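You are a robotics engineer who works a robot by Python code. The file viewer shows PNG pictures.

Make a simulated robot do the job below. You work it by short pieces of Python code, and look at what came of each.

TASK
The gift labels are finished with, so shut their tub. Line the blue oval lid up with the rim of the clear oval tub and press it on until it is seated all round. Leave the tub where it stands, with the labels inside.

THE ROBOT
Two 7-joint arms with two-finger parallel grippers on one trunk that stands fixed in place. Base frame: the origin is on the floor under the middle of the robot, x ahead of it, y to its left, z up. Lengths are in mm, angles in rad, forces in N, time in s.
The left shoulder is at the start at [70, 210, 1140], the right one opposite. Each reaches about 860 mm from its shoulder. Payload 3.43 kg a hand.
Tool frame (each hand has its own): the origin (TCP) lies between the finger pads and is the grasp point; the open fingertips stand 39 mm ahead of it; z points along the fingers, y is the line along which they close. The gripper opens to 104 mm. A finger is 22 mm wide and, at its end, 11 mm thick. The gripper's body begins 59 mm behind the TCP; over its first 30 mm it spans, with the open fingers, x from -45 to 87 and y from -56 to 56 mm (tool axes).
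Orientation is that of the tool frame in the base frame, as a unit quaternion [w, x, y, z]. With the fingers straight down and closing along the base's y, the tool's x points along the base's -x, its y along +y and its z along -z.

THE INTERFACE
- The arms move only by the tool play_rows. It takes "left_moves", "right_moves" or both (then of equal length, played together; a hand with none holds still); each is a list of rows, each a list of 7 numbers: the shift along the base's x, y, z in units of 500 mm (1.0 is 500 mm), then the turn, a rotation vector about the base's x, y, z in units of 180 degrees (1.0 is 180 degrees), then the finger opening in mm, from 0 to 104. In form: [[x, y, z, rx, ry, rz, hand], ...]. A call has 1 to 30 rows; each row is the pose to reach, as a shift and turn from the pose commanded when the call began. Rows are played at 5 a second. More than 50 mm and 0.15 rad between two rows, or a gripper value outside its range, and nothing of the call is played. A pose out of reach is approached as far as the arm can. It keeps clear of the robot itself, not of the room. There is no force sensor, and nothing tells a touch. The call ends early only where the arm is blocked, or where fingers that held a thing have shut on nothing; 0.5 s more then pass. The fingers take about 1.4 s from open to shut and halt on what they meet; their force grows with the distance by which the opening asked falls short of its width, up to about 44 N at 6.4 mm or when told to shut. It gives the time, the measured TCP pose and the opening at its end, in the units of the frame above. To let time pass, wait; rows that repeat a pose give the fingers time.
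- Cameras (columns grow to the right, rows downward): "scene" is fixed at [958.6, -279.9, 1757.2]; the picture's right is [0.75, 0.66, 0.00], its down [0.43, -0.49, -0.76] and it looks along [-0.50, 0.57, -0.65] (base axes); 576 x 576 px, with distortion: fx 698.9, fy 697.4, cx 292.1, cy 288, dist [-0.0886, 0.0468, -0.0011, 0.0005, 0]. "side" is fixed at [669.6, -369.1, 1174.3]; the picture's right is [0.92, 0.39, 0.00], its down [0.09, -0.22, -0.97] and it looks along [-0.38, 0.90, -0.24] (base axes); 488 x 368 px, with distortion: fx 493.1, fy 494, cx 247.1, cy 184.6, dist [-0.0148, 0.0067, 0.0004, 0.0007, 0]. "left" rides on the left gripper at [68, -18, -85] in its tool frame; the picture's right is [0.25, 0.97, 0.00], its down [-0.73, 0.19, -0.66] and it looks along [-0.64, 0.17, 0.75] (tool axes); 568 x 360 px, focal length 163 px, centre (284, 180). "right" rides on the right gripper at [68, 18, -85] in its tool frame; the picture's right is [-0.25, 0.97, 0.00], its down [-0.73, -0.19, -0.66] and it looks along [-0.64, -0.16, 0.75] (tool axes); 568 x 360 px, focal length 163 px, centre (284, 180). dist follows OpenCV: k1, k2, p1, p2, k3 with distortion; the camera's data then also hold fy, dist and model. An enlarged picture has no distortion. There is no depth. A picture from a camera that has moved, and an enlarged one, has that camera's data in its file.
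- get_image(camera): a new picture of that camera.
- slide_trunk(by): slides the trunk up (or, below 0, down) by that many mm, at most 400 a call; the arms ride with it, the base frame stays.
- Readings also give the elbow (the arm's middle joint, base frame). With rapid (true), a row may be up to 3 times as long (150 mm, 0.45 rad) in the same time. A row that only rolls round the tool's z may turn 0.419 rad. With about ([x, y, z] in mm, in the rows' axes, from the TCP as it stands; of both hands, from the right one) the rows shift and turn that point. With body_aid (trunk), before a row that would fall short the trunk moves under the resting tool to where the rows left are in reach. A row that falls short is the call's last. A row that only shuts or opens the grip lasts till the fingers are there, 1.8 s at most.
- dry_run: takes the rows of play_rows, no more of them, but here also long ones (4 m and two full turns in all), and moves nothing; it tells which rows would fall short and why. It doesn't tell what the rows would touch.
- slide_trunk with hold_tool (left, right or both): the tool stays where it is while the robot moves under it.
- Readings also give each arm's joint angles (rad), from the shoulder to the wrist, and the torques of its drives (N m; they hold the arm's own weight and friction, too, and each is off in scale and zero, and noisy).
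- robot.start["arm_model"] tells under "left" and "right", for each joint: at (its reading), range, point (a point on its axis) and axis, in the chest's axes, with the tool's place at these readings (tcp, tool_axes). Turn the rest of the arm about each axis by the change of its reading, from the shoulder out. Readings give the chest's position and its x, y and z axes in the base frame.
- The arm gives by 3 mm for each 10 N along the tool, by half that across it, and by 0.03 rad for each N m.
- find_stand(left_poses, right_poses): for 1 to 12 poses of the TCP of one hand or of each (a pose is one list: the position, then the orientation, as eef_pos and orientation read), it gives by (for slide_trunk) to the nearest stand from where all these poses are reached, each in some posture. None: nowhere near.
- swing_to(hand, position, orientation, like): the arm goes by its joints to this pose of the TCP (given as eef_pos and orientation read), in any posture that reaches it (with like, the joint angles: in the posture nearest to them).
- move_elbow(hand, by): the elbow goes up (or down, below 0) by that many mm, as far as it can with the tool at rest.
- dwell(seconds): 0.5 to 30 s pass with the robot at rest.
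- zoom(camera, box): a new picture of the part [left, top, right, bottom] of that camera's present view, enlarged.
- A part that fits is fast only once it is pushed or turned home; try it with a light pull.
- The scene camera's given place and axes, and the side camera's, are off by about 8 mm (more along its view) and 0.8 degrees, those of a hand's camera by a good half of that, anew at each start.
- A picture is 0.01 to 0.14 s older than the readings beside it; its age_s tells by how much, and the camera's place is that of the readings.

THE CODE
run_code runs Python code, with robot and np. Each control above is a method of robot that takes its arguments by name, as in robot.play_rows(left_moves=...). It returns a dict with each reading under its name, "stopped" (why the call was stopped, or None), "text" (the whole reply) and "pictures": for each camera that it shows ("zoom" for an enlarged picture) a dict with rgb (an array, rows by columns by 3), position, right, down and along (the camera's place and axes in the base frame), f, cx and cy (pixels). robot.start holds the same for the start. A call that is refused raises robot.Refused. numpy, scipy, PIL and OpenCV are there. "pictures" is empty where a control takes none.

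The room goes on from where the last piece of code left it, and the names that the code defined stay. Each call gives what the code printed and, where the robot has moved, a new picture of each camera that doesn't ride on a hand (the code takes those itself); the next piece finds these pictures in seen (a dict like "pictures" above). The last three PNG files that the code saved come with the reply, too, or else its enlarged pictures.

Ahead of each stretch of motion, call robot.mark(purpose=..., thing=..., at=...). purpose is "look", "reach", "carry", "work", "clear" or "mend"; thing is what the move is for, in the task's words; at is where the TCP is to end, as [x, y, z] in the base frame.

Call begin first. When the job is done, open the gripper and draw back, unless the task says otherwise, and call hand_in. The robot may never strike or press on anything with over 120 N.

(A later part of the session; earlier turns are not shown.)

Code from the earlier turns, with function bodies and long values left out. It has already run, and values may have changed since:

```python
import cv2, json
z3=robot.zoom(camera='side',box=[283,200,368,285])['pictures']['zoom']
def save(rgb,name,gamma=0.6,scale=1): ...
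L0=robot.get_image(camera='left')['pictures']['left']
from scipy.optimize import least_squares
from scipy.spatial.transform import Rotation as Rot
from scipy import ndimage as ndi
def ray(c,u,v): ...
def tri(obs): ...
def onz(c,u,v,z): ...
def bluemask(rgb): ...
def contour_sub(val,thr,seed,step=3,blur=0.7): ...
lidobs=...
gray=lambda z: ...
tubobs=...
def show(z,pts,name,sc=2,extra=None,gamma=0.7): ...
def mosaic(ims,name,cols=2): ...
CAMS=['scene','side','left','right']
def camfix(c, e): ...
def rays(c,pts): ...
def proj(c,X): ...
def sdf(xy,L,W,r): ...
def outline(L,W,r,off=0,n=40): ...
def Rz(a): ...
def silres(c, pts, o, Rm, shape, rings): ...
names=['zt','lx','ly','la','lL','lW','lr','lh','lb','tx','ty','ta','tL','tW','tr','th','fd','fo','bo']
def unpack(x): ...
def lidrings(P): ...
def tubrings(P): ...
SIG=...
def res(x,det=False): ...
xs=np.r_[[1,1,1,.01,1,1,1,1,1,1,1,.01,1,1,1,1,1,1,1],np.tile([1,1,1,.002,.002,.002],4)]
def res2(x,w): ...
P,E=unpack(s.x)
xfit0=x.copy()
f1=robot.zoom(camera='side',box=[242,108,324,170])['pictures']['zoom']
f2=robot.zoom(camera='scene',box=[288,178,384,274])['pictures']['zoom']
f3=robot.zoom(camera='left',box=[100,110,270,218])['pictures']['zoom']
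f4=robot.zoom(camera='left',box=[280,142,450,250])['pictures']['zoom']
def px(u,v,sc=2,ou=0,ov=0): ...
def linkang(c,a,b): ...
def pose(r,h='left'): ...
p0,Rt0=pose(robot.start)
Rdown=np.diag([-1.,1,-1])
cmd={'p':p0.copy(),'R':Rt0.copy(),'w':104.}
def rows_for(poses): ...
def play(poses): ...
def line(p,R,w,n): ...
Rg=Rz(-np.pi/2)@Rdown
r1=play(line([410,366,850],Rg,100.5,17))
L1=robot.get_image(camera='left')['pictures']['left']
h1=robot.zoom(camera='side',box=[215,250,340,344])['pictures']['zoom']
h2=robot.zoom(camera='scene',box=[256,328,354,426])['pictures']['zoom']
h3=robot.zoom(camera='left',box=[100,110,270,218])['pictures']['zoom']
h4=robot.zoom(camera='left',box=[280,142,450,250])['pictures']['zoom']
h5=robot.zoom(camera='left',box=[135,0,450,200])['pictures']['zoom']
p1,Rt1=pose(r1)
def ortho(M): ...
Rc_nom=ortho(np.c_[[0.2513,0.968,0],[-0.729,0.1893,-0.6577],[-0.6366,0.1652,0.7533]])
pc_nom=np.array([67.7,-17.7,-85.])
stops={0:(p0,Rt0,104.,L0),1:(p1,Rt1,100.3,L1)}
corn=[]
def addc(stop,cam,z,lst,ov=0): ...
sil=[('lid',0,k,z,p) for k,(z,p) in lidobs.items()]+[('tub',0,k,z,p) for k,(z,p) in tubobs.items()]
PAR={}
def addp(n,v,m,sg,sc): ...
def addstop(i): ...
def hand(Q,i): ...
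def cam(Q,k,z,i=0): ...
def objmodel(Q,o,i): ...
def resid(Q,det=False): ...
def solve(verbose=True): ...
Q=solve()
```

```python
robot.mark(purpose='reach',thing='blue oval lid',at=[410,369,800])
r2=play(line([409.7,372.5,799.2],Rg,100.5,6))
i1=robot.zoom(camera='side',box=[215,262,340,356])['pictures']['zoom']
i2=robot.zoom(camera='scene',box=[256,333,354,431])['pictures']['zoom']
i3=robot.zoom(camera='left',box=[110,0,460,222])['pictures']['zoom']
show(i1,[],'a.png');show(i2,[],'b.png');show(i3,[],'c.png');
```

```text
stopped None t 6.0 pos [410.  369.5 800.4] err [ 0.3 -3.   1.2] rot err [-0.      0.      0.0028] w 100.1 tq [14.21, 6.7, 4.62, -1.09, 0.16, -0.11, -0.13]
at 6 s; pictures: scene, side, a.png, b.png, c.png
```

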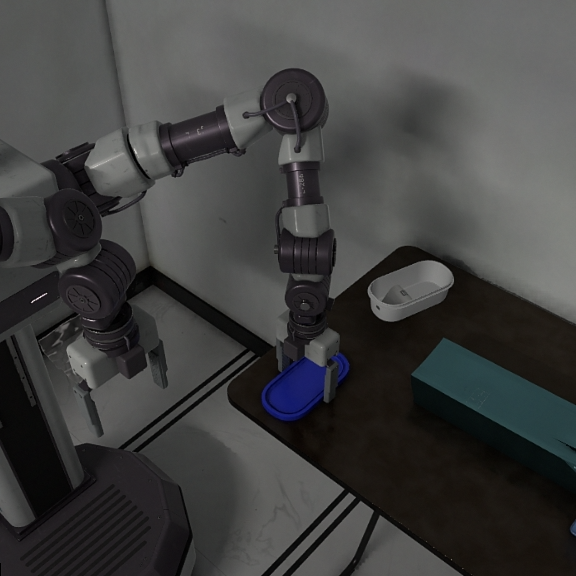

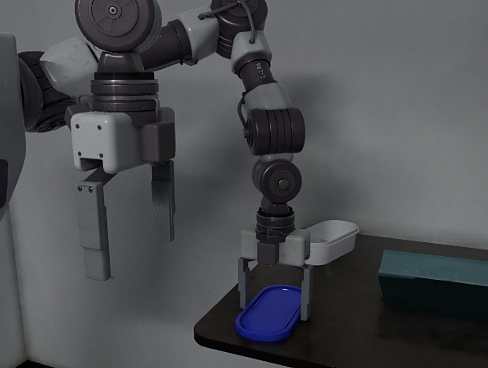

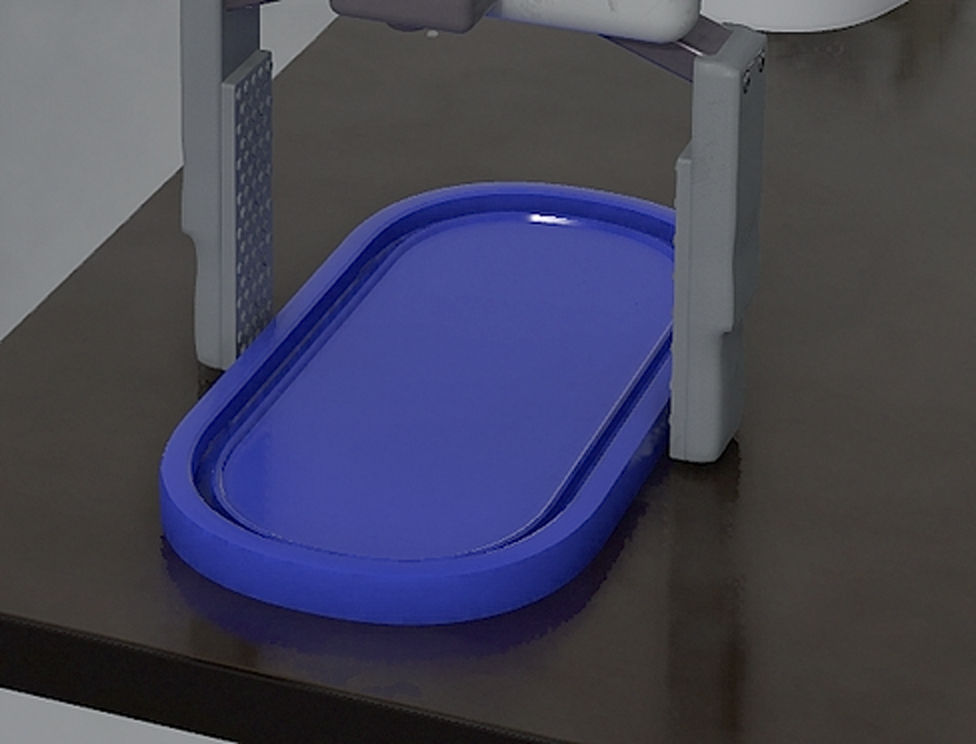

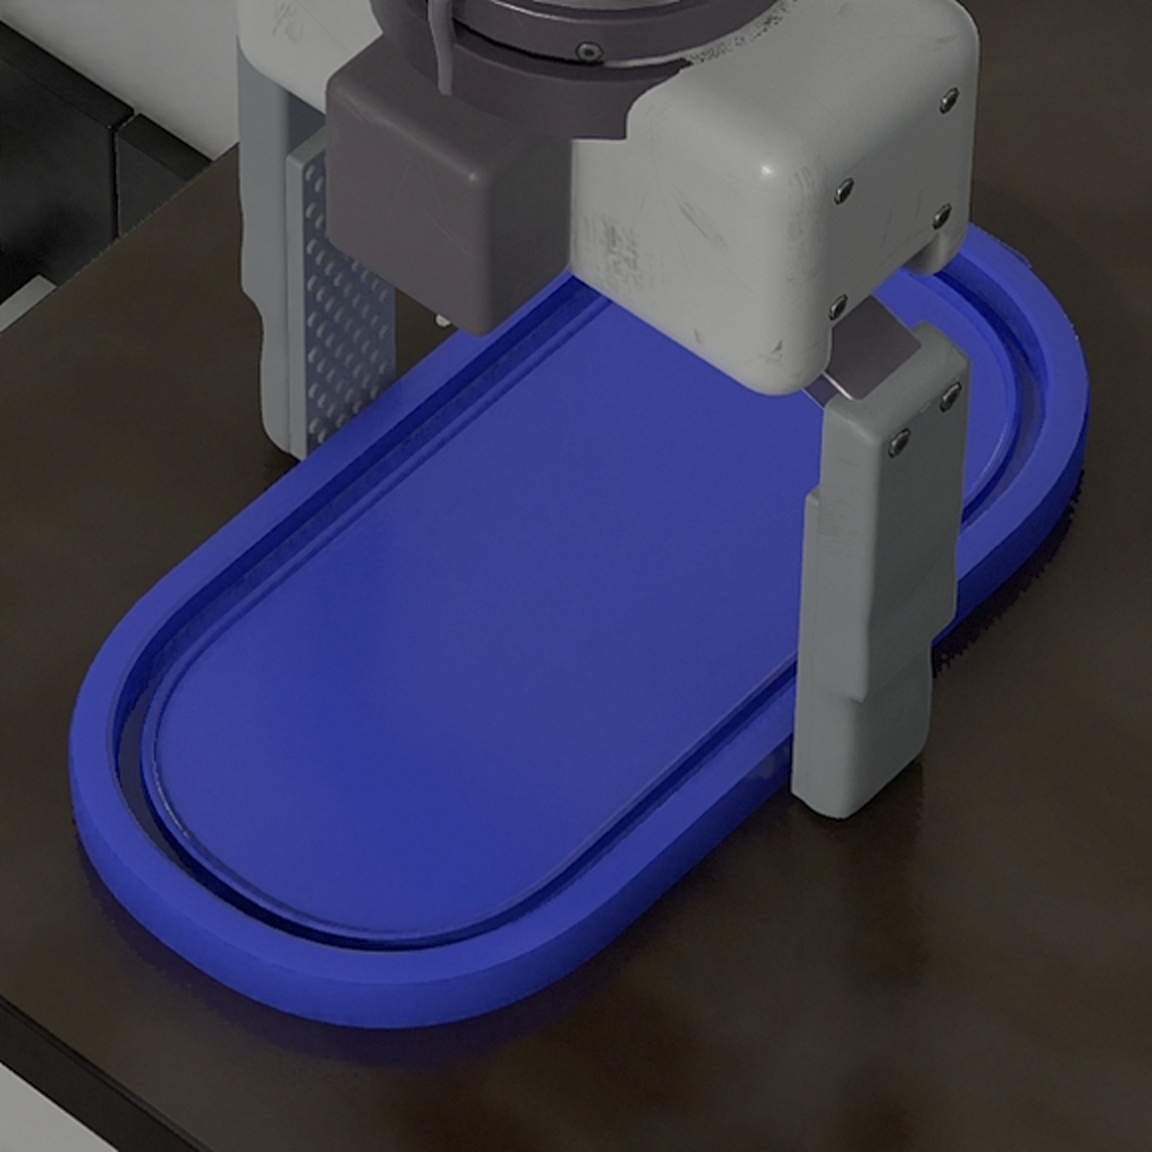

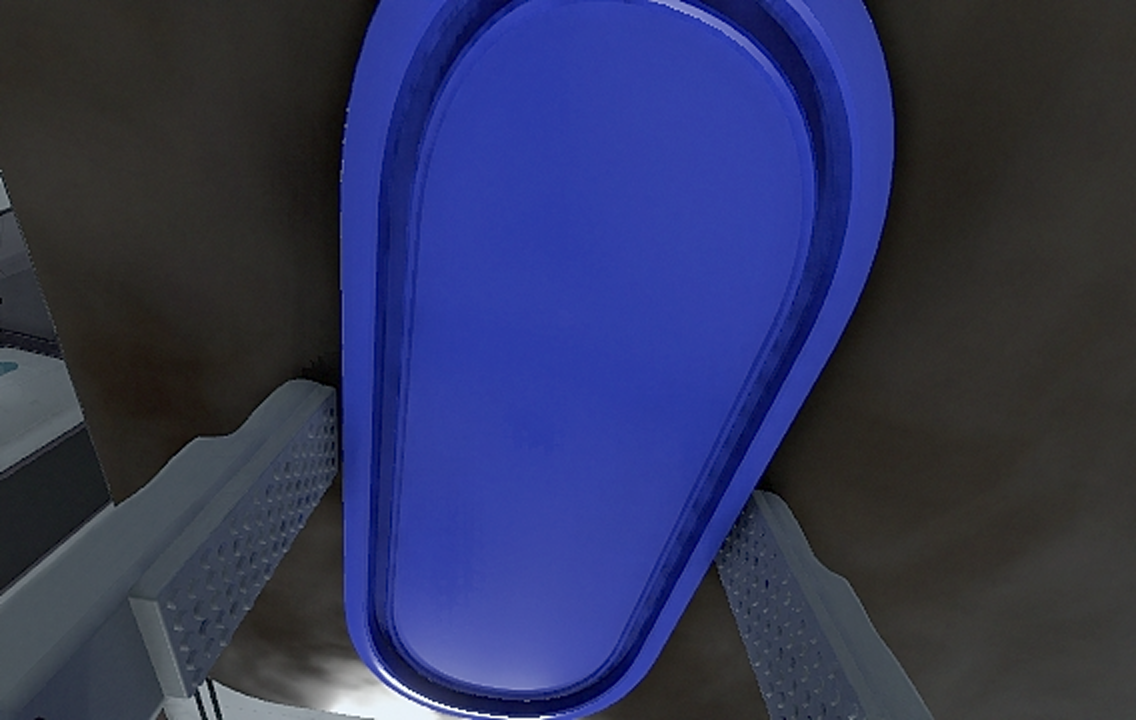

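```python
r3=play([(cmd['p']+[0,0,-0.7],Rg,88.)]*3)
def bez(Ps,R1,w,n,rs=(0.15,1.0)):
    Ps=np.array(Ps,float);rv=Rot.from_matrix(R1@cmd['R'].T).as_rotvec();out=[]
    for t in np.arange(1,n+1)/n:
        s_=t*t*(3-2*t);B=Ps.copy()
        while len(B)>1: B=B[:-1]*(1-s_)+B[1:]*s_
        u=np.clip((t-rs[0])/(rs[1]-rs[0]),0,1);u=u*u*(3-2*u)
        out.append((B[0],Rot.from_rotvec(rv*u).as_matrix()@cmd['R'],w))
    return out
if 90.5<r3['left_width']<97:
    Rp=Rz(Q['ta']-np.pi/2-0.002)@Rg
    robot.mark(purpose='carry',thing='blue oval lid',at=[422,685,847])
    path=bez([cmd['p'],cmd['p']+[0,0,115],[422,600,905],[422.3,687.7,865]],Rp,88.,18)
    print(np.array([p for p,_,_ in path]).round())
    r4=play(path);print(r4['text'])
    j1=robot.zoom(camera='side',box=[275,195,379,273])['pictures']['zoom']
    j2=robot.zoom(camera='scene',box=[360,232,464,336])['pictures']['zoom']
    j3=robot.zoom(camera='left',box=[100,0,470,235])['pictures']['zoom']
    show(j1,[],'a.png',3);show(j2,[],'b.png');show(j3,[],'c.png');
```

```text
stopped None t 7.4 pos [410.2 369.7 800.2] err [ 0.5 -2.8  1.7] rot err [-0.0028  0.0028  0.0028] w 95.3 tq [14.58, 7.62, 4.41, -1.22, 0.12, -0.04, -0.22]
[[410. 373. 802.]
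 [410. 373. 810.]
 [410. 376. 822.]
 [410. 383. 836.]
 [411. 394. 851.]
 [412. 412. 865.]
 [413. 436. 876.]
 [414. 465. 885.]
 [416. 497. 890.]
 [417. 532. 892.]
 [419. 566. 891.]
 [420. 598. 888.]
 [421. 626. 884.]
 [422. 649. 878.]
 [422. 666. 873.]
 [422. 678. 869.]
 [422. 685. 866.]
 [422. 688. 865.]]
stopped None t 11.4 pos [421.7 685.1 865.7] err [-0.6 -2.6  0.7] rot err [0.0016 0.0012 0.001 ] w 95.3 tq [13.85, 12.5, 2.17, -5.9, 0.16, -0.1, -0.25]
time_s: 11.4
left_eef_pos: [421.7, 685.1, 865.7]
left_orientation: [-0.001, 0.813, 0.583, 0.0]
left_width: 95.3
left_joint angles: [-0.974, 2.18, -0.099, 1.026, -0.574, 0.806, -0.105]
left_joint torques: [13.85, 12.5, 2.17, -5.9, 0.16, -0.1, -0.25]
left_elbow: [254.2, 502.7, 1229.9]
right_eef_pos: [376.7, 26.7, 1021.7]
right_orientation: [-0.001, 0.0, 1.0, -0.001]
right_width: 104.1
right_joint angles: [2.342, 0.049, -1.904, 2.033, -0.951, 0.56, -2.681]
right_joint torques: [12.32, 3.99, 5.39, -5.96, -0.07, 0.13, 0.11]
right_elbow: [332.4, -196.7, 1382.1]
left joints allow a turn about the tool's z of: [3.84, -3.491]
trunk travel left (down, up): [-634.0, 306.0]
chest position: [4.3, 2.8, 1139.3]
chest axes: [[1.0, 0.0, -0.0036], [0.0, 1.0, -0.0027], [0.0036, 0.0027, 1.0]]
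at 11 s; pictures: scene, side, a.png, b.png, c.png
```

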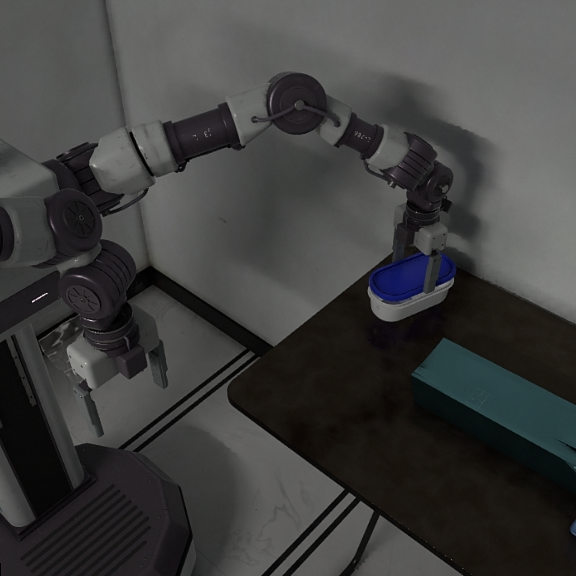

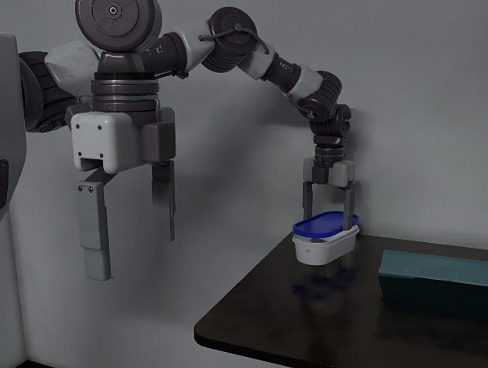

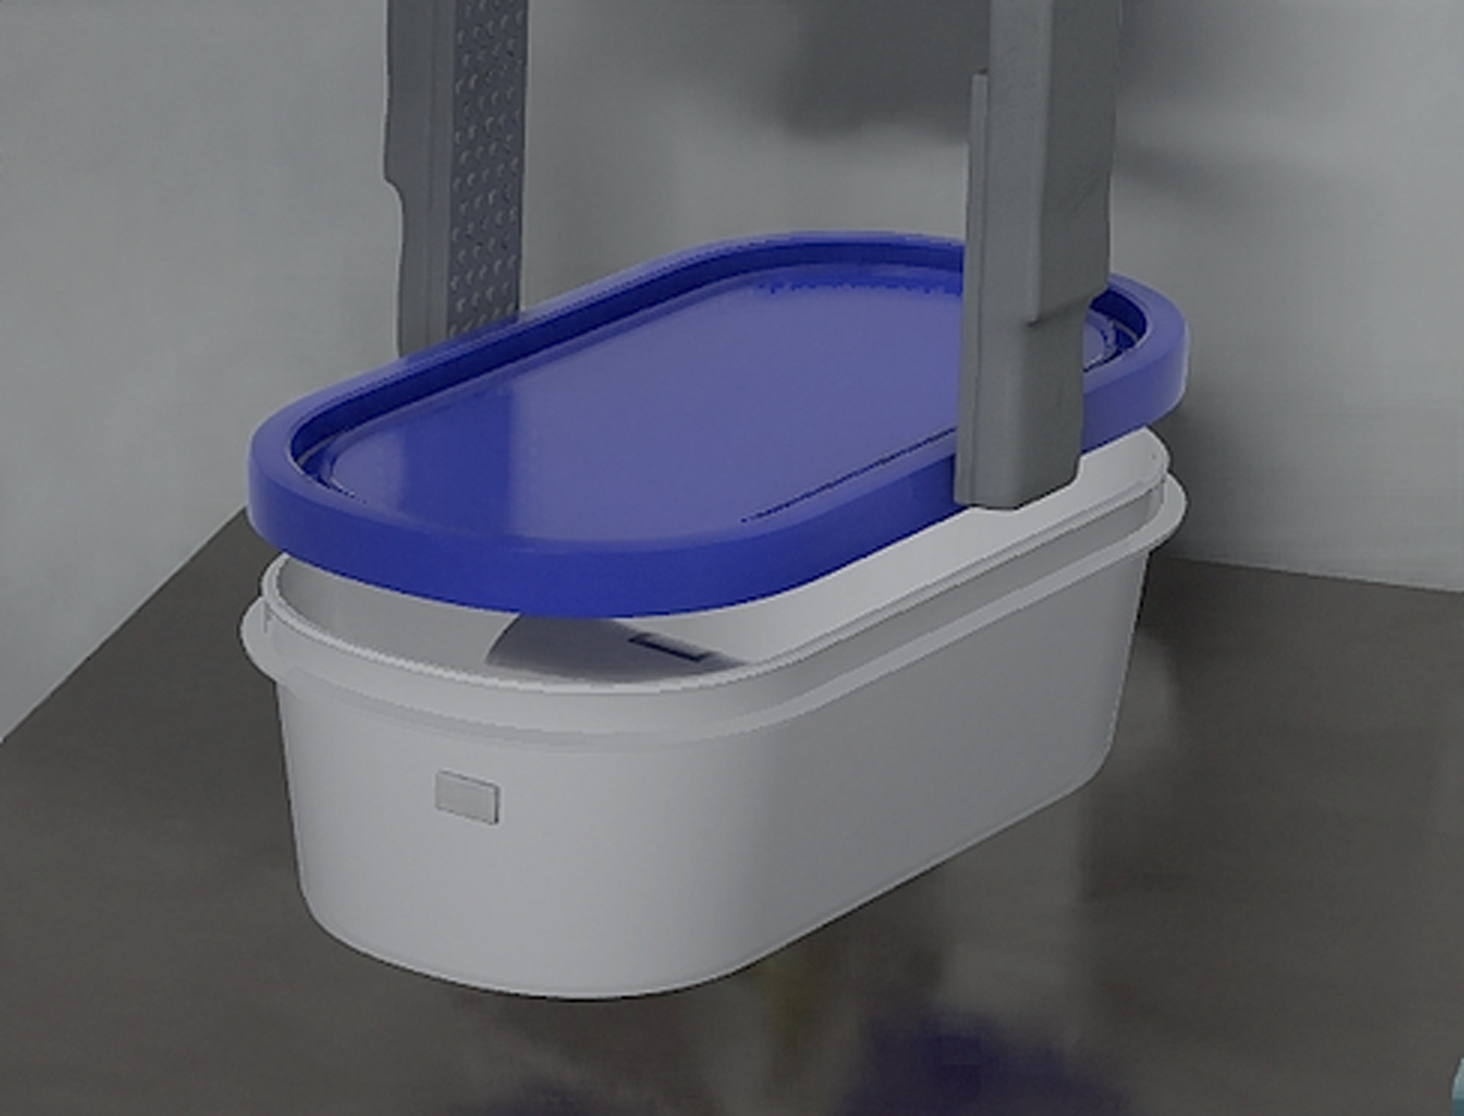

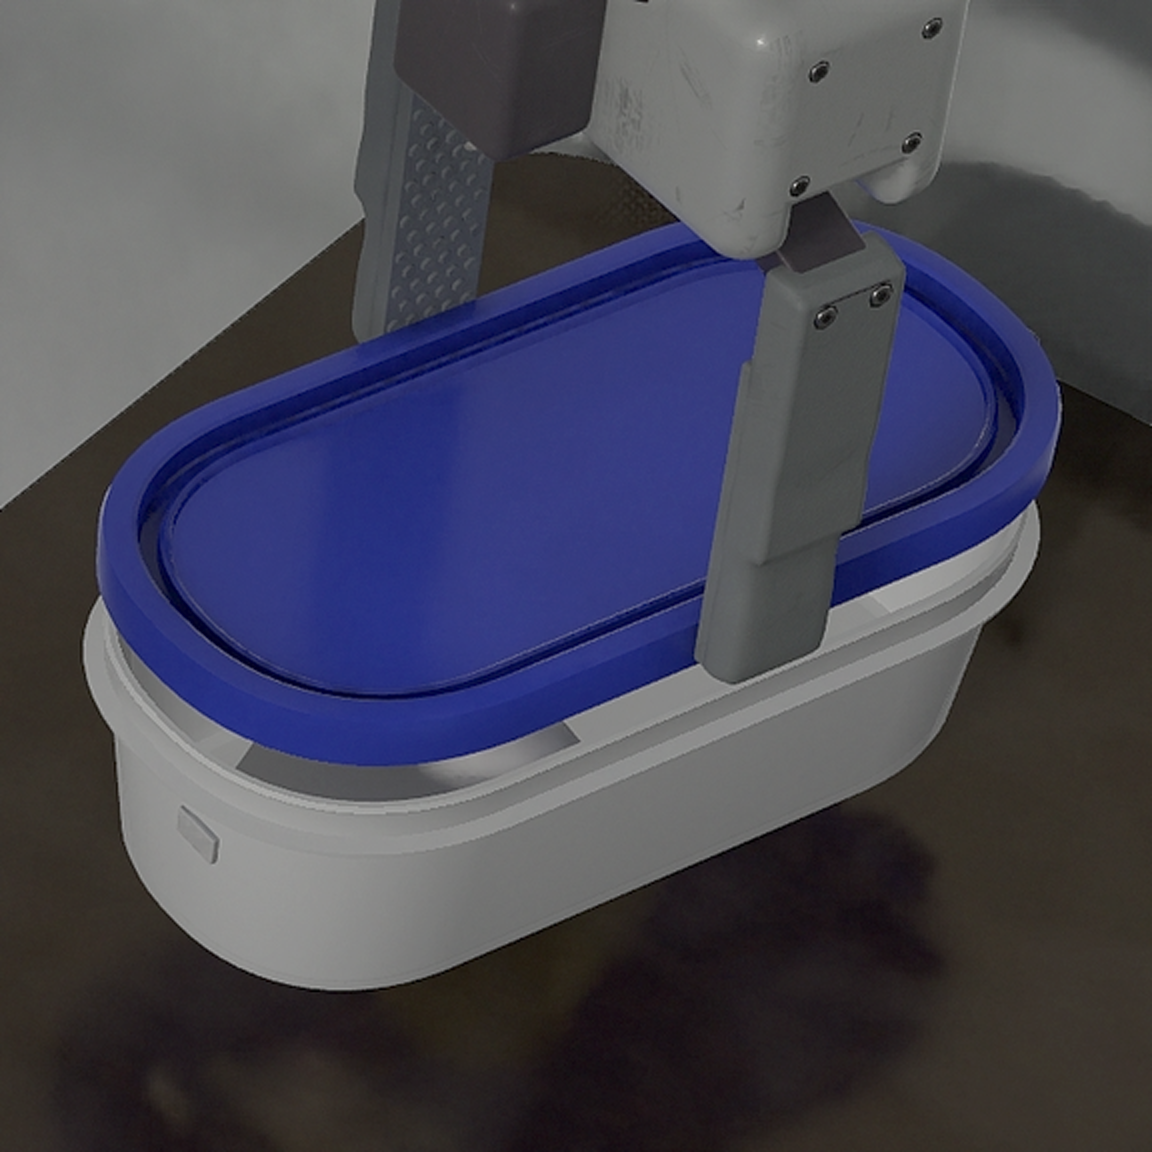

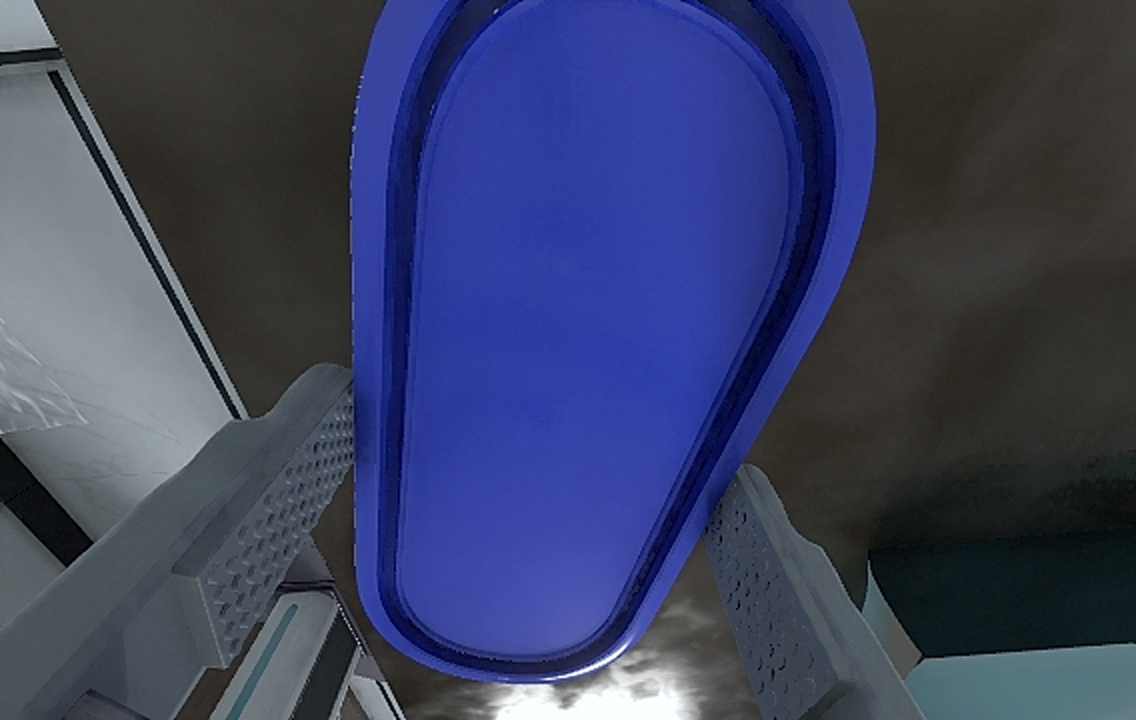

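```python
p2,Rt2=pose(r2);p4,Rt4=pose(r4)
stops[2]=(p2,Rt2,100.3,i3);stops[4]=(p4,Rt4,95.3,j3);addstop(2);addstop(4)
addp('held',[0,0,-40,0,0,0],[0,0,-40,0,0,0],[5,5,5,.05,.05,.05],[1,1,1,.003,.003,.003])
addp('lz',0.3,0.3,1,1)
Q['held']=PAR['held'][0];Q['H2']=np.zeros(7);Q['H4']=np.zeros(7);Q['lz']=.3
_om=objmodel
def objmodel(Q,o,i):
    m=_om(Q,o,i)
    if o=='lid': return m[0],m[1],m[2],[(Q['lz'],Q['lb']),(Q['lh'],0)]
    return m
def curves(c,m):
    o,R,sh,rings=m
    return [proj(c,o+np.c_[outline(*sh,off),np.full(160,z)]@R.T) for z,off in rings]
def model_sil(c,m,convex):
    cs=curves(c,m);H,W=c['rgb'].shape[:2];S=4
    M=np.zeros((H*S,W*S),np.uint8)
    if convex: cs=[cv2.convexHull(np.vstack(cs).astype(np.float32))[:,0]]
    else: cs=cs[:2]+[cv2.convexHull(np.vstack(cs[2:]+cs[:1]).astype(np.float32))[:,0]]
    for q in cs: cv2.fillPoly(M,[np.round((q+.5)*S-.5).astype(np.int32)],1)
    k=max(cv2.findContours(M,cv2.RETR_EXTERNAL,cv2.CHAIN_APPROX_NONE)[0],key=len)[:,0].astype(float)
    k=(ndi.gaussian_filter1d(k,8,axis=0,mode='wrap')+.5)/S-.5
    t=np.roll(k,-4,0)-np.roll(k,4,0);t/=np.linalg.norm(t,axis=1)[:,None]+1e-9
    return k[::10],np.c_[t[:,1],-t[:,0]][::10]
def edges(c,m,convex,rng=5,excl=(),sc=1,ming=2.5,blue=False):
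    K,N=model_sil(c,m,convex);im=c['rgb'].astype(float);H,W=im.shape[:2]
    ch=[bluemask(im)] if blue else [im[...,i] for i in range(3)]
    ch=[ndi.spline_filter(ndi.gaussian_filter(a,.7)) for a in ch];s=np.arange(-rng,rng+.01,.1);out=[]
    for p,n in zip(K,N):
        if p[0]<rng+2 or p[1]<rng+2 or p[0]>W-rng-3 or p[1]>H-rng-3: continue
        if any(a<=p[0]*sc<=c_ and b<=p[1]*sc<=d for a,b,c_,d in excl): continue
        q=p+s[:,None]*n
        g=np.sqrt(sum(np.gradient(ndi.map_coordinates(a,[q[:,1],q[:,0]],order=3,prefilter=False),.1)**2 for a in ch));i=np.argmax(g)
        if 1<i<len(s)-2 and g[i]>ming: out.append(q[i])
    return np.array(out)
ex1=[(945,0,1125,530),(390,290,530,370)];ex2=[(660,150,870,260),(685,590,845,700),(345,280,490,360),(980,280,1045,350)];ex3=[(540,620,660,700)]
sil0=list(sil)
for rng,blue in ((9,True),(3,False)):
    sil=sil0+[('held',4,'side',j1,edges(cam(Q,'side',j1),objmodel(Q,'held',4),True,rng,ex1,3,blue=blue)),
      ('held',4,'scene',j2,edges(cam(Q,'scene',j2),objmodel(Q,'held',4),True,rng,ex2,2,blue=blue)),
      ('held',4,'left',j3,edges(cam(Q,'left',j3,4),objmodel(Q,'held',4),True,rng,ex3,2,blue=blue)),
      ('lid',2,'left',i3,edges(cam(Q,'left',i3,2),objmodel(Q,'lid',2),True,rng,[(350,650,600,720)],2,blue=blue))]
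    sil=[s_ if not(s_[0]=='tub' and s_[2]=='side') else ('tub',0,'side',z3,edges(cam(Q,'side',z3),objmodel(Q,'tub',0),False,2.5)) for s_ in sil]
    Q=solve(not blue)
o,R,_,_=objmodel(Q,'held',4)
print('lid bottom centre',o,'tub',Q['tx'],Q['ty'],Q['zt']+Q['th'],'rot',Rot.from_matrix(R@Rz(Q['ta']).T).as_rotvec())
for nm,k,z,sc in (('a.png','side',j1,3),('b.png','scene',j2,2)):
    c=cam(Q,k,z)
    show(z,[s_[4] for s_ in sil if s_[3] is z][0],nm,sc,[(q,(0,255,0)) for q in curves(c,objmodel(Q,'held',4))]+[(q,(255,255,0)) for q in curves(c,objmodel(Q,'tub',0))[:3]])
```

```text
{'lid0scene': 0.53, 'lid0side': 0.41, 'lid0left': 0.58, 'lid0right': 0.31, 'tub0scene': 0.47, 'tub0left': 0.37, 'tub0side': 0.46, 'lid1left': 0.71, 'held4side': 0.48, 'held4scene': 0.41, 'held4left': 0.56, 'lid2left': 0.45, 'corn': 0.76} 128.4372593885909
zt 760.8368 +- 0.64
lx 409.8157 +- 0.415
ly 369.2766 +- 0.433
la 1.5711 +- 0.002
lL 191.177 +- 0.444
lW 94.9135 +- 0.241
lr 43.7492 +- 0.223
lh 8.9428 +- 0.208
lb 0.1543 +- 0.093
tx 422.4818 +- 0.487
ty 683.6925 +- 0.638
ta 1.2456 +- 0.002
tL 186.0418 +- 0.574
tW 90.15 +- 0.388
tr 41.1318 +- 0.396
th 51.883 +- 0.252
fd 7.6756 +- 0.237
fo 3.2929 +- 0.171
bo -7.3693 +- 0.238
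Escene [-1.6904 -3.0994  3.4432 -0.0239 -0.0052 -0.0014] +- [1.866 1.816 2.677 0.001 0.001 0.001]
Eside [ 0.2103 -0.0707 -2.6818  0.0062 -0.0001  0.0027] +- [1.365 1.14  1.98  0.001 0.001 0.001]
Eleft [ 3.9504 -1.8234  5.0027  0.002   0.006   0.0002] +- [0.188 0.31  0.454 0.001 0.001 0.001]
Eright [ 3.1605  0.532   1.0337 -0.0003  0.0019 -0.0055] +- [1.092 1.489 1.305 0.004 0.003 0.002]
H0 [ 0.5352 -0.6021 -0.1304 -0.0002  0.0014 -0.0007  0.1585] +- [0.425 0.439 0.482 0.001 0.001 0.001 0.228]
H1 [ 0.1783 -0.5931  0.8618 -0.0021  0.0002 -0.0002 -0.0787] +- [0.409 0.444 0.4   0.002 0.002 0.001 0.227]
pa 10.6558 +- 0.059
ptop -30.7348 +- 0.436
ptip 38.9443 +- 0.391
py 0.8696 +- 0.178
adv -0.6766 +- 0.112
H2 [-0.3667 -0.2547 -0.2599  0.0011  0.0002  0.0007  0.    ] +- [0.414 0.443 0.431 0.002 0.002 0.001 0.3  ]
H4 [ 0.3142 -0.2452 -1.0307  0.0025 -0.0015  0.0003 -0.    ] +- [0.478 0.577 0.403 0.002 0.002 0.002 0.3  ]
held [  0.0191   0.1523 -38.9327   0.0039  -0.0018  -0.004 ] +- [0.205 0.099 0.518 0.004 0.002 0.002]
lz -0.2895 +- 0.31
{'lid0scene': 0.53, 'lid0side': 0.41, 'lid0left': 0.59, 'lid0right': 0.32, 'tub0scene': 0.46, 'tub0left': 0.37, 'tub0side': 0.45, 'lid1left': 0.71, 'held4side': 0.82, 'held4scene': 0.49, 'held4left': 0.59, 'lid2left': 0.53, 'corn': 0.76} 146.39252325739915
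lid bottom centre [421.88892165 685.08089596 825.73710514] tub 422.48178348618177 683.6925245933796 812.7197541961388 rot [ 0.00703514  0.0028159  -0.00502326]
at 11 s; pictures: a.png, b.png
```

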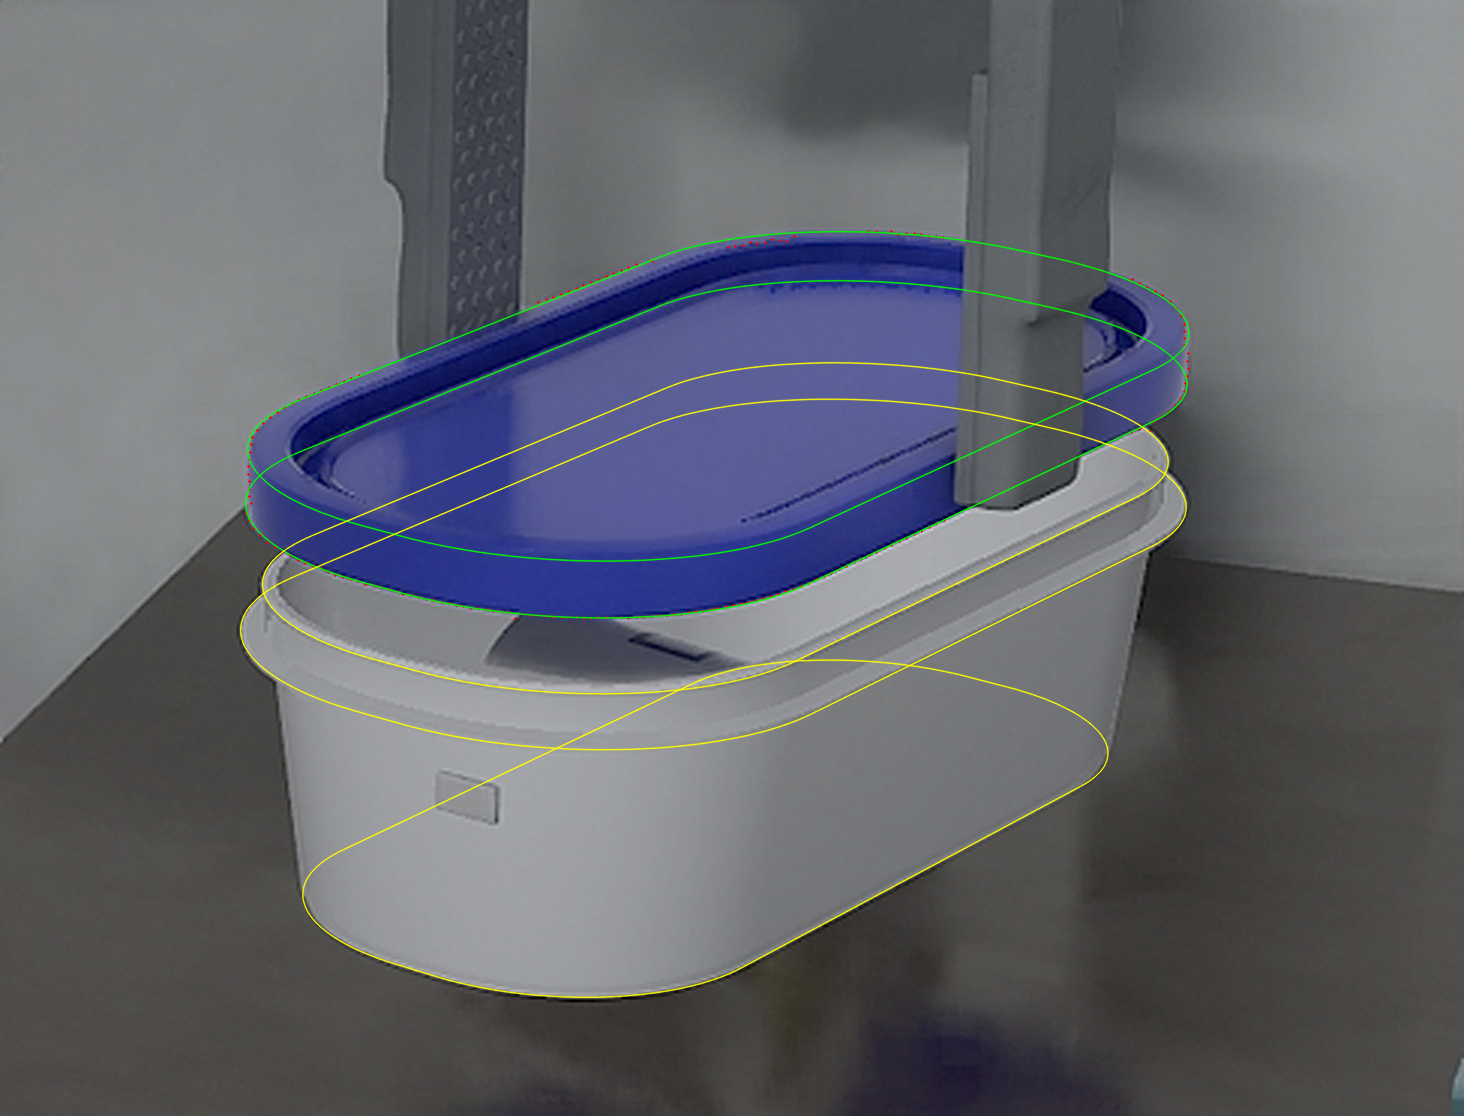

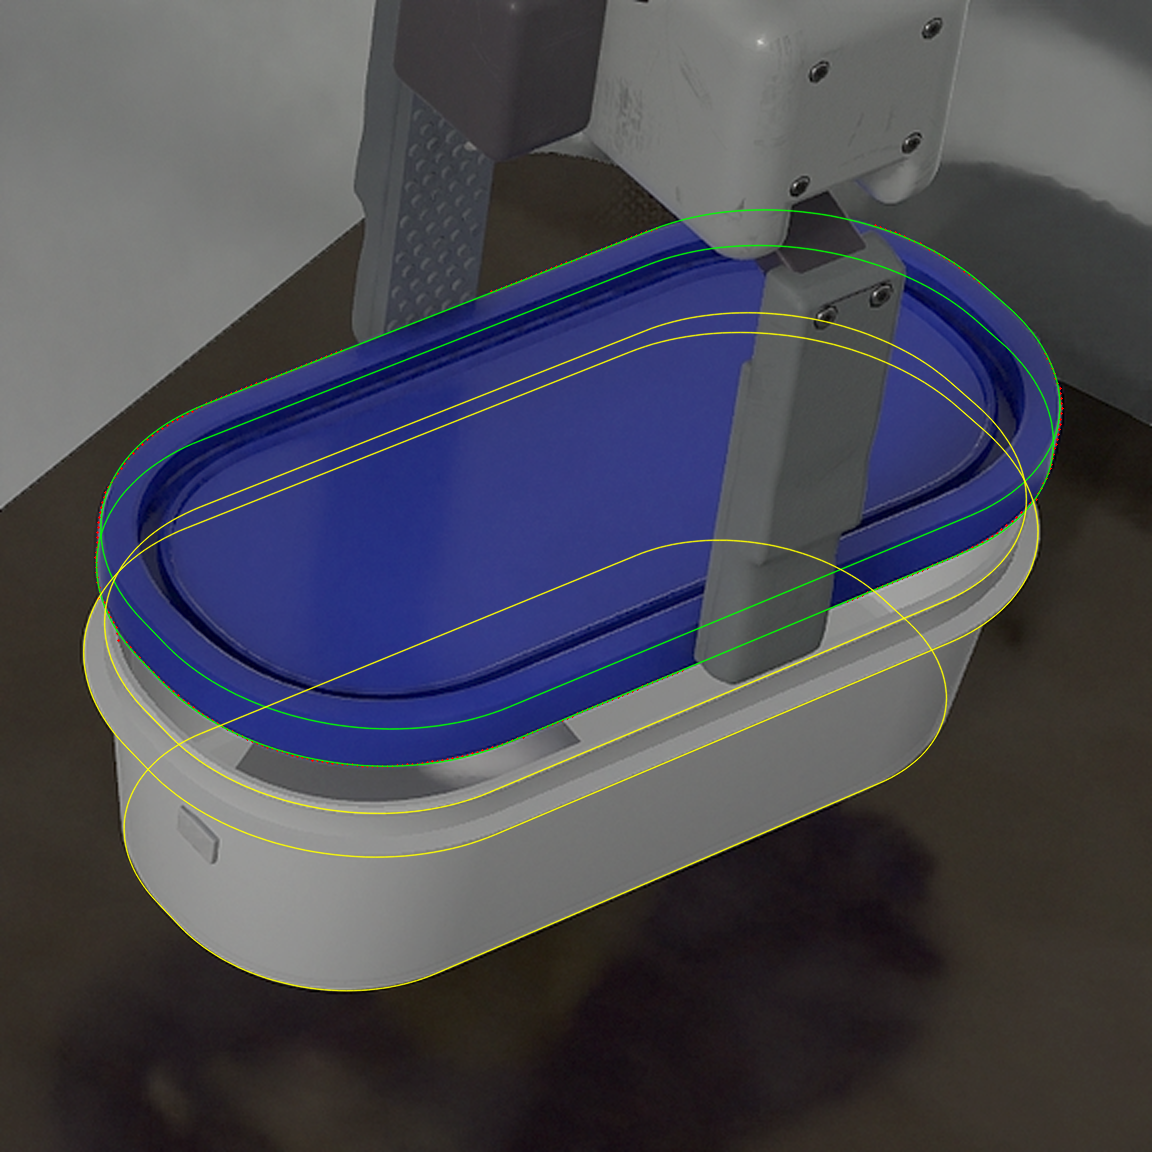

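```python
robot.mark(purpose='carry',thing='blue oval lid',at=[422,684,848])
Rp2=Rot.from_rotvec([-.005,-.002,.004]).as_matrix()@cmd['R']
pa=cmd['p'].copy();d=np.array([.6,-1.2,0])
r5=play([(pa+d*a+[0,0,-b],Rp2,88.) for a,b in ((.5,2.5),(1,7),(1,11),(1,14),(1,16),(1,17.5))])
def look3():
    a=robot.zoom(camera='side',box=[275,195,379,273])['pictures']['zoom']
    b=robot.zoom(camera='scene',box=[360,232,464,336])['pictures']['zoom']
    c=robot.zoom(camera='left',box=[100,0,470,235])['pictures']['zoom']
    show(a,[],'a.png',3);show(b,[],'b.png');show(c,[],'c.png');return a,b,c
k1,k2,k3=look3()
```

```text
stopped None t 13.0 pos [423.7 685.7 848.6] err [ 0.8 -0.8  1.1] rot err [-0.0003 -0.0043 -0.003 ] w 95.3 tq [13.38, 11.05, 2.1, -6.02, 0.21, -0.02, -0.28]
at 13 s; pictures: scene, side, a.png, b.png, c.png
```

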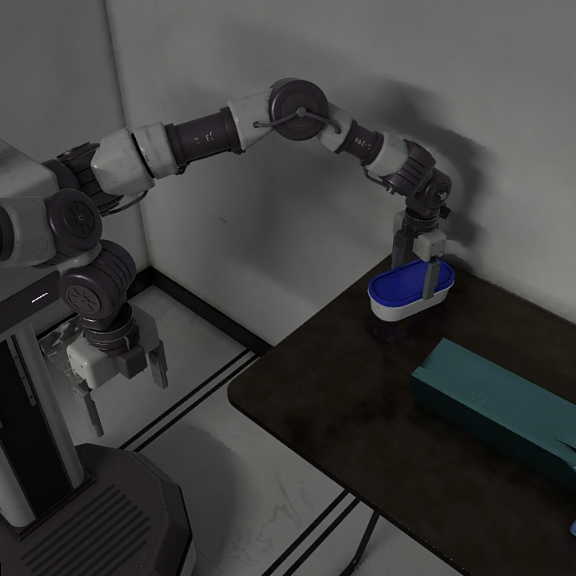

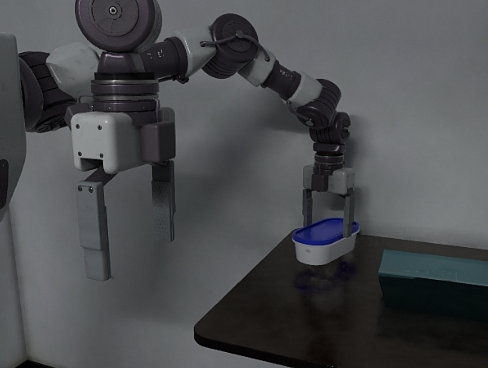

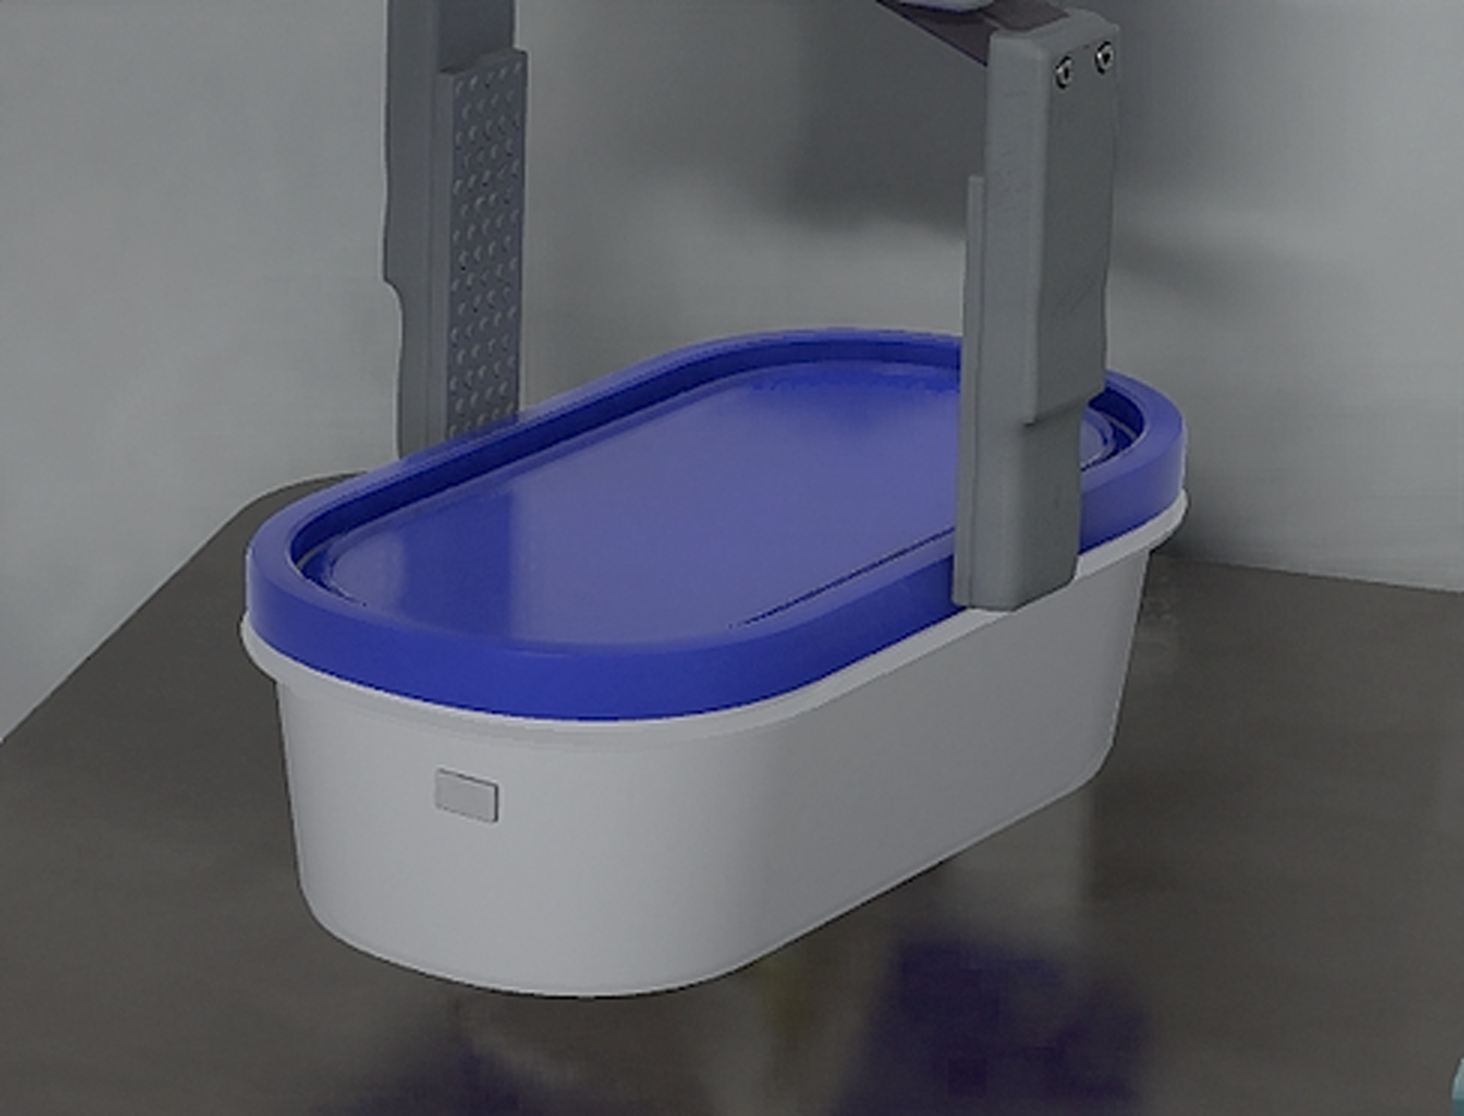

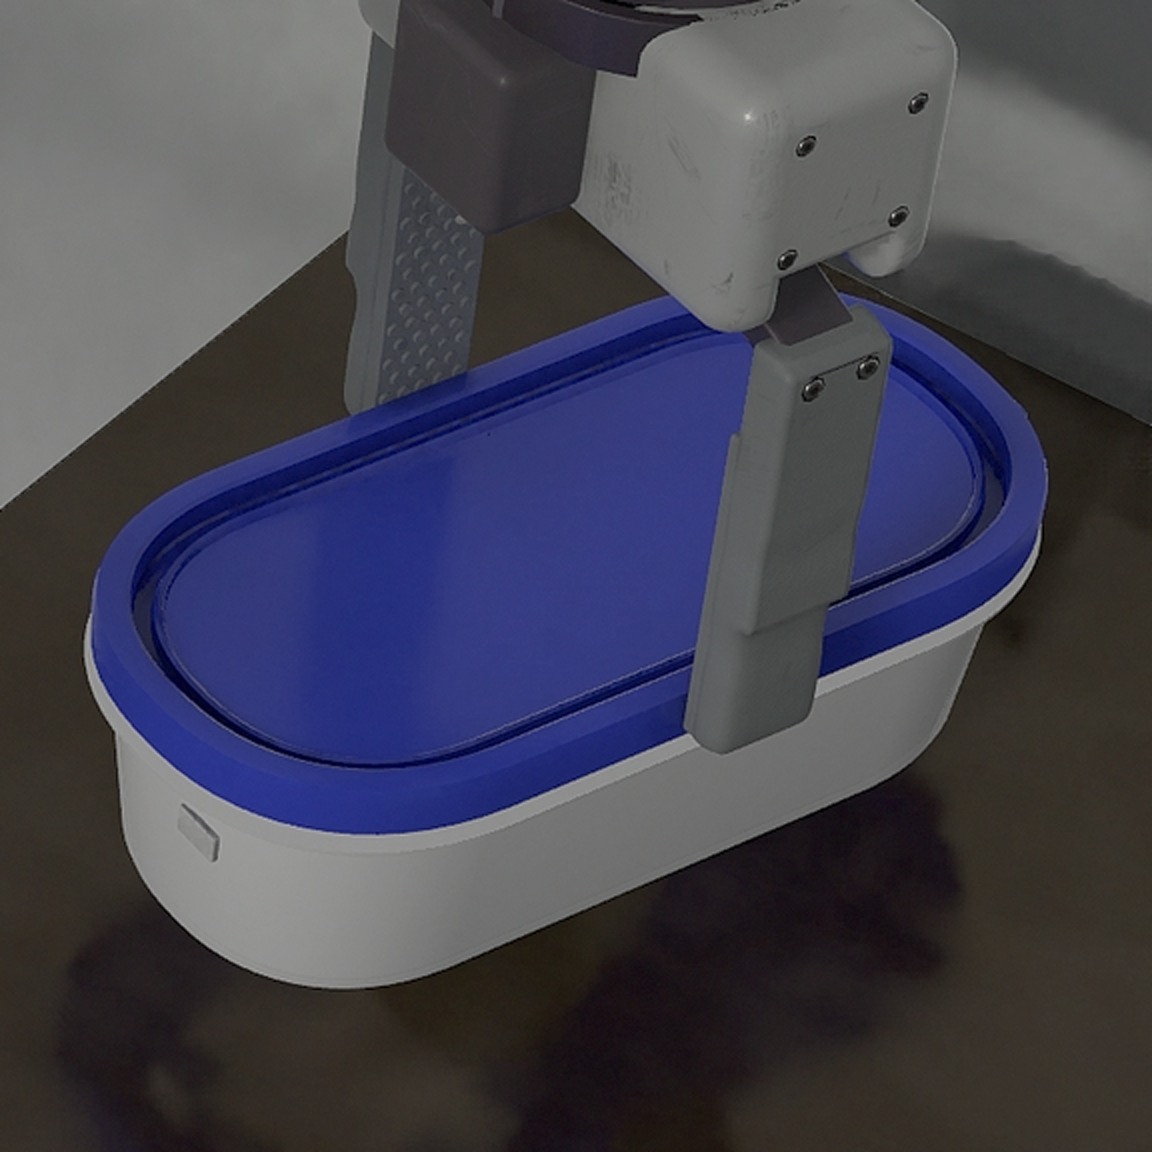

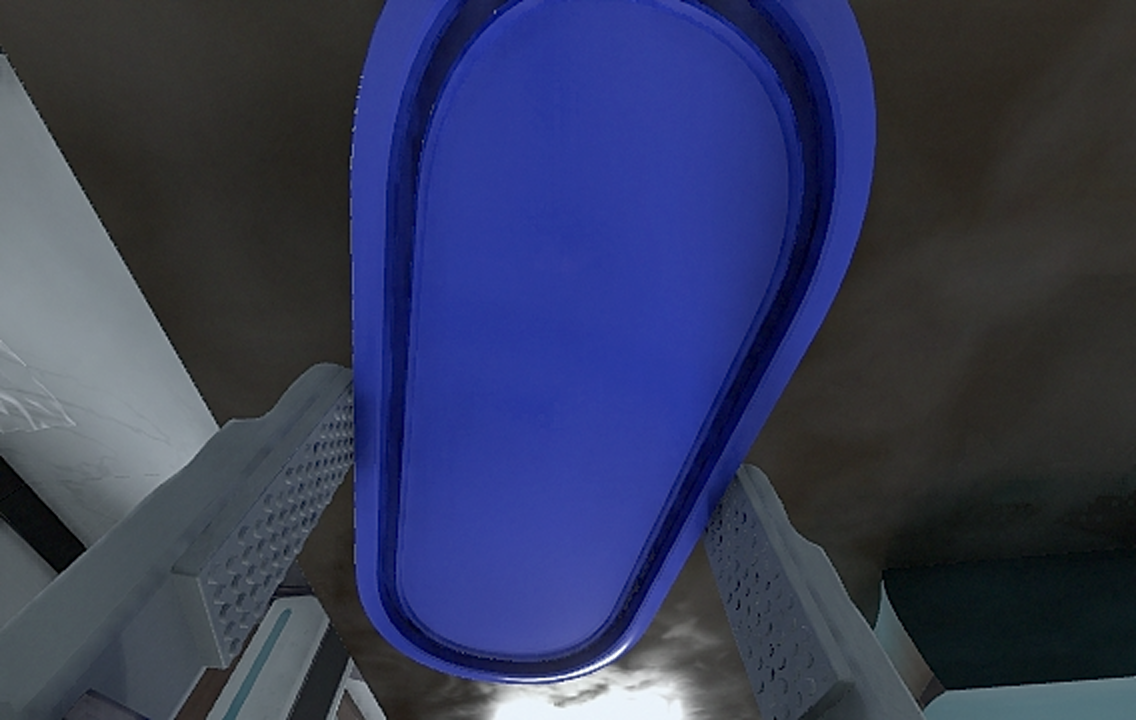

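```python
LS=(Q['lL'],Q['lW'],Q['lr']);TS=(Q['tL'],Q['tW'],Q['tr'])
state={'lid':np.array([Q['tx'],Q['ty'],808.5,0,0,Q['ta']]),'tub':np.array([Q['tx'],Q['ty'],Q['zt'],0,0,Q['ta']])}
def mk(v,o): return v[:3],Rz(v[5])@Rot.from_rotvec([v[3],v[4],0]).as_matrix(),(LS if o=='lid' else TS),(lidrings(Q) if o=='lid' else tubrings(Q))
def measure(a,b,exa,exb,draw=False):
    cs=[(cam(Q,'side',a),exa,3),(cam(Q,'scene',b),exb,2)]
    v=state['lid'].copy()
    for rng in (8,3):
        pts=[edges(c,mk(v,'lid'),True,rng,ex,sc,blue=True) for c,ex,sc in cs]
        v=least_squares(lambda v:np.concatenate([silres(c[0],p,*mk(v,'lid')) for c,p in zip(cs,pts)]),v,x_scale=[1,1,1,.01,.01,.01],loss='soft_l1',f_scale=.5).x
    t=state['tub'].copy()
    for rng in (7,2.5):
        tp=[]
        for c,ex,sc in cs:
            p=edges(c,mk(t,'tub'),False,rng,ex,sc);tp.append(p[silres(c,p,*mk(v,'lid'))>6])
        t=least_squares(lambda t:np.concatenate([silres(c[0],p,*mk(t,'tub')) for c,p in zip(cs,tp)]+[t[3:5]/.002]),t,x_scale=[1,1,1,.01,.01,.01],loss='soft_l1',f_scale=.5).x
    state.update(lid=v,tub=t)
    print('lid',v.round(4),'\ntub',t.round(4),'\nskirt below rim',round(t[2]+Q['th']-v[2],2))
    if draw:
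        for (c,ex,sc),p,q,nm in zip(cs,pts,tp,('a.png','b.png')): show(c,np.vstack([p,q]),nm,sc)
AM=robot.start['arm_model']['left']
def jac(r):
    q=np.array(r['left_joint angles'])-AM['at'];pts=np.array(AM['point']+[AM['tcp']],float);ax=np.array(AM['axis'],float)
    for i in range(7):
        R=Rot.from_rotvec(ax[i]*q[i]).as_matrix();pts[i+1:]=(pts[i+1:]-pts[i])@R.T+pts[i];ax[i+1:]=ax[i+1:]@R.T
    return np.cross(ax,(pts[7]-pts[:7])/1000)
def force(r,ref): return np.linalg.lstsq(jac(r),np.array(r['left_joint torques'])-ref['left_joint torques'],rcond=None)[0].round(1)
exa=[(945,0,1125,640),(390,380,530,490)];exb=[(650,200,870,345),(675,650,835,785),(335,350,480,440),(980,350,1045,440)]
measure(k1,k2,exa,exb);print(force(r5,r4))
robot.mark(purpose='work',thing='press the blue oval lid onto the tub',at=[423,685,845])
pb=cmd['p'].copy()
r6=play([(pb+[0,0,-b],Rp2,88.) for b in (2.5,5,7.5,10,12)])
print(force(r6,r4))
m1,m2,m3=look3();measure(m1,m2,exa,exb)
```

```text
lid [422.4214 684.5298 808.9398  -0.0039  -0.0004   1.2412] 
tub [422.5669 684.0637 760.8944  -0.0005  -0.0006   1.2411] 
skirt below rim 3.84
[-0.2  1.2 -2. ]
stopped None t 14.1 pos [421.9 685.1 845.5] err [-1.  -1.4 10. ] rot err [ 0.0022  0.0025 -0.003 ] w 95.3 tq [6.54, 7.04, 1.78, -1.59, 0.67, 0.04, -0.12]
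[  1.8   1.2 -22.9]
lid [422.4432 684.3196 806.3206   0.0026  -0.0021   1.242 ] 
tub [422.5069 684.2446 760.7458   0.0004  -0.0004   1.24  ] 
skirt below rim 6.31
at 14 s; pictures: scene, side, a.png, b.png, c.png
```

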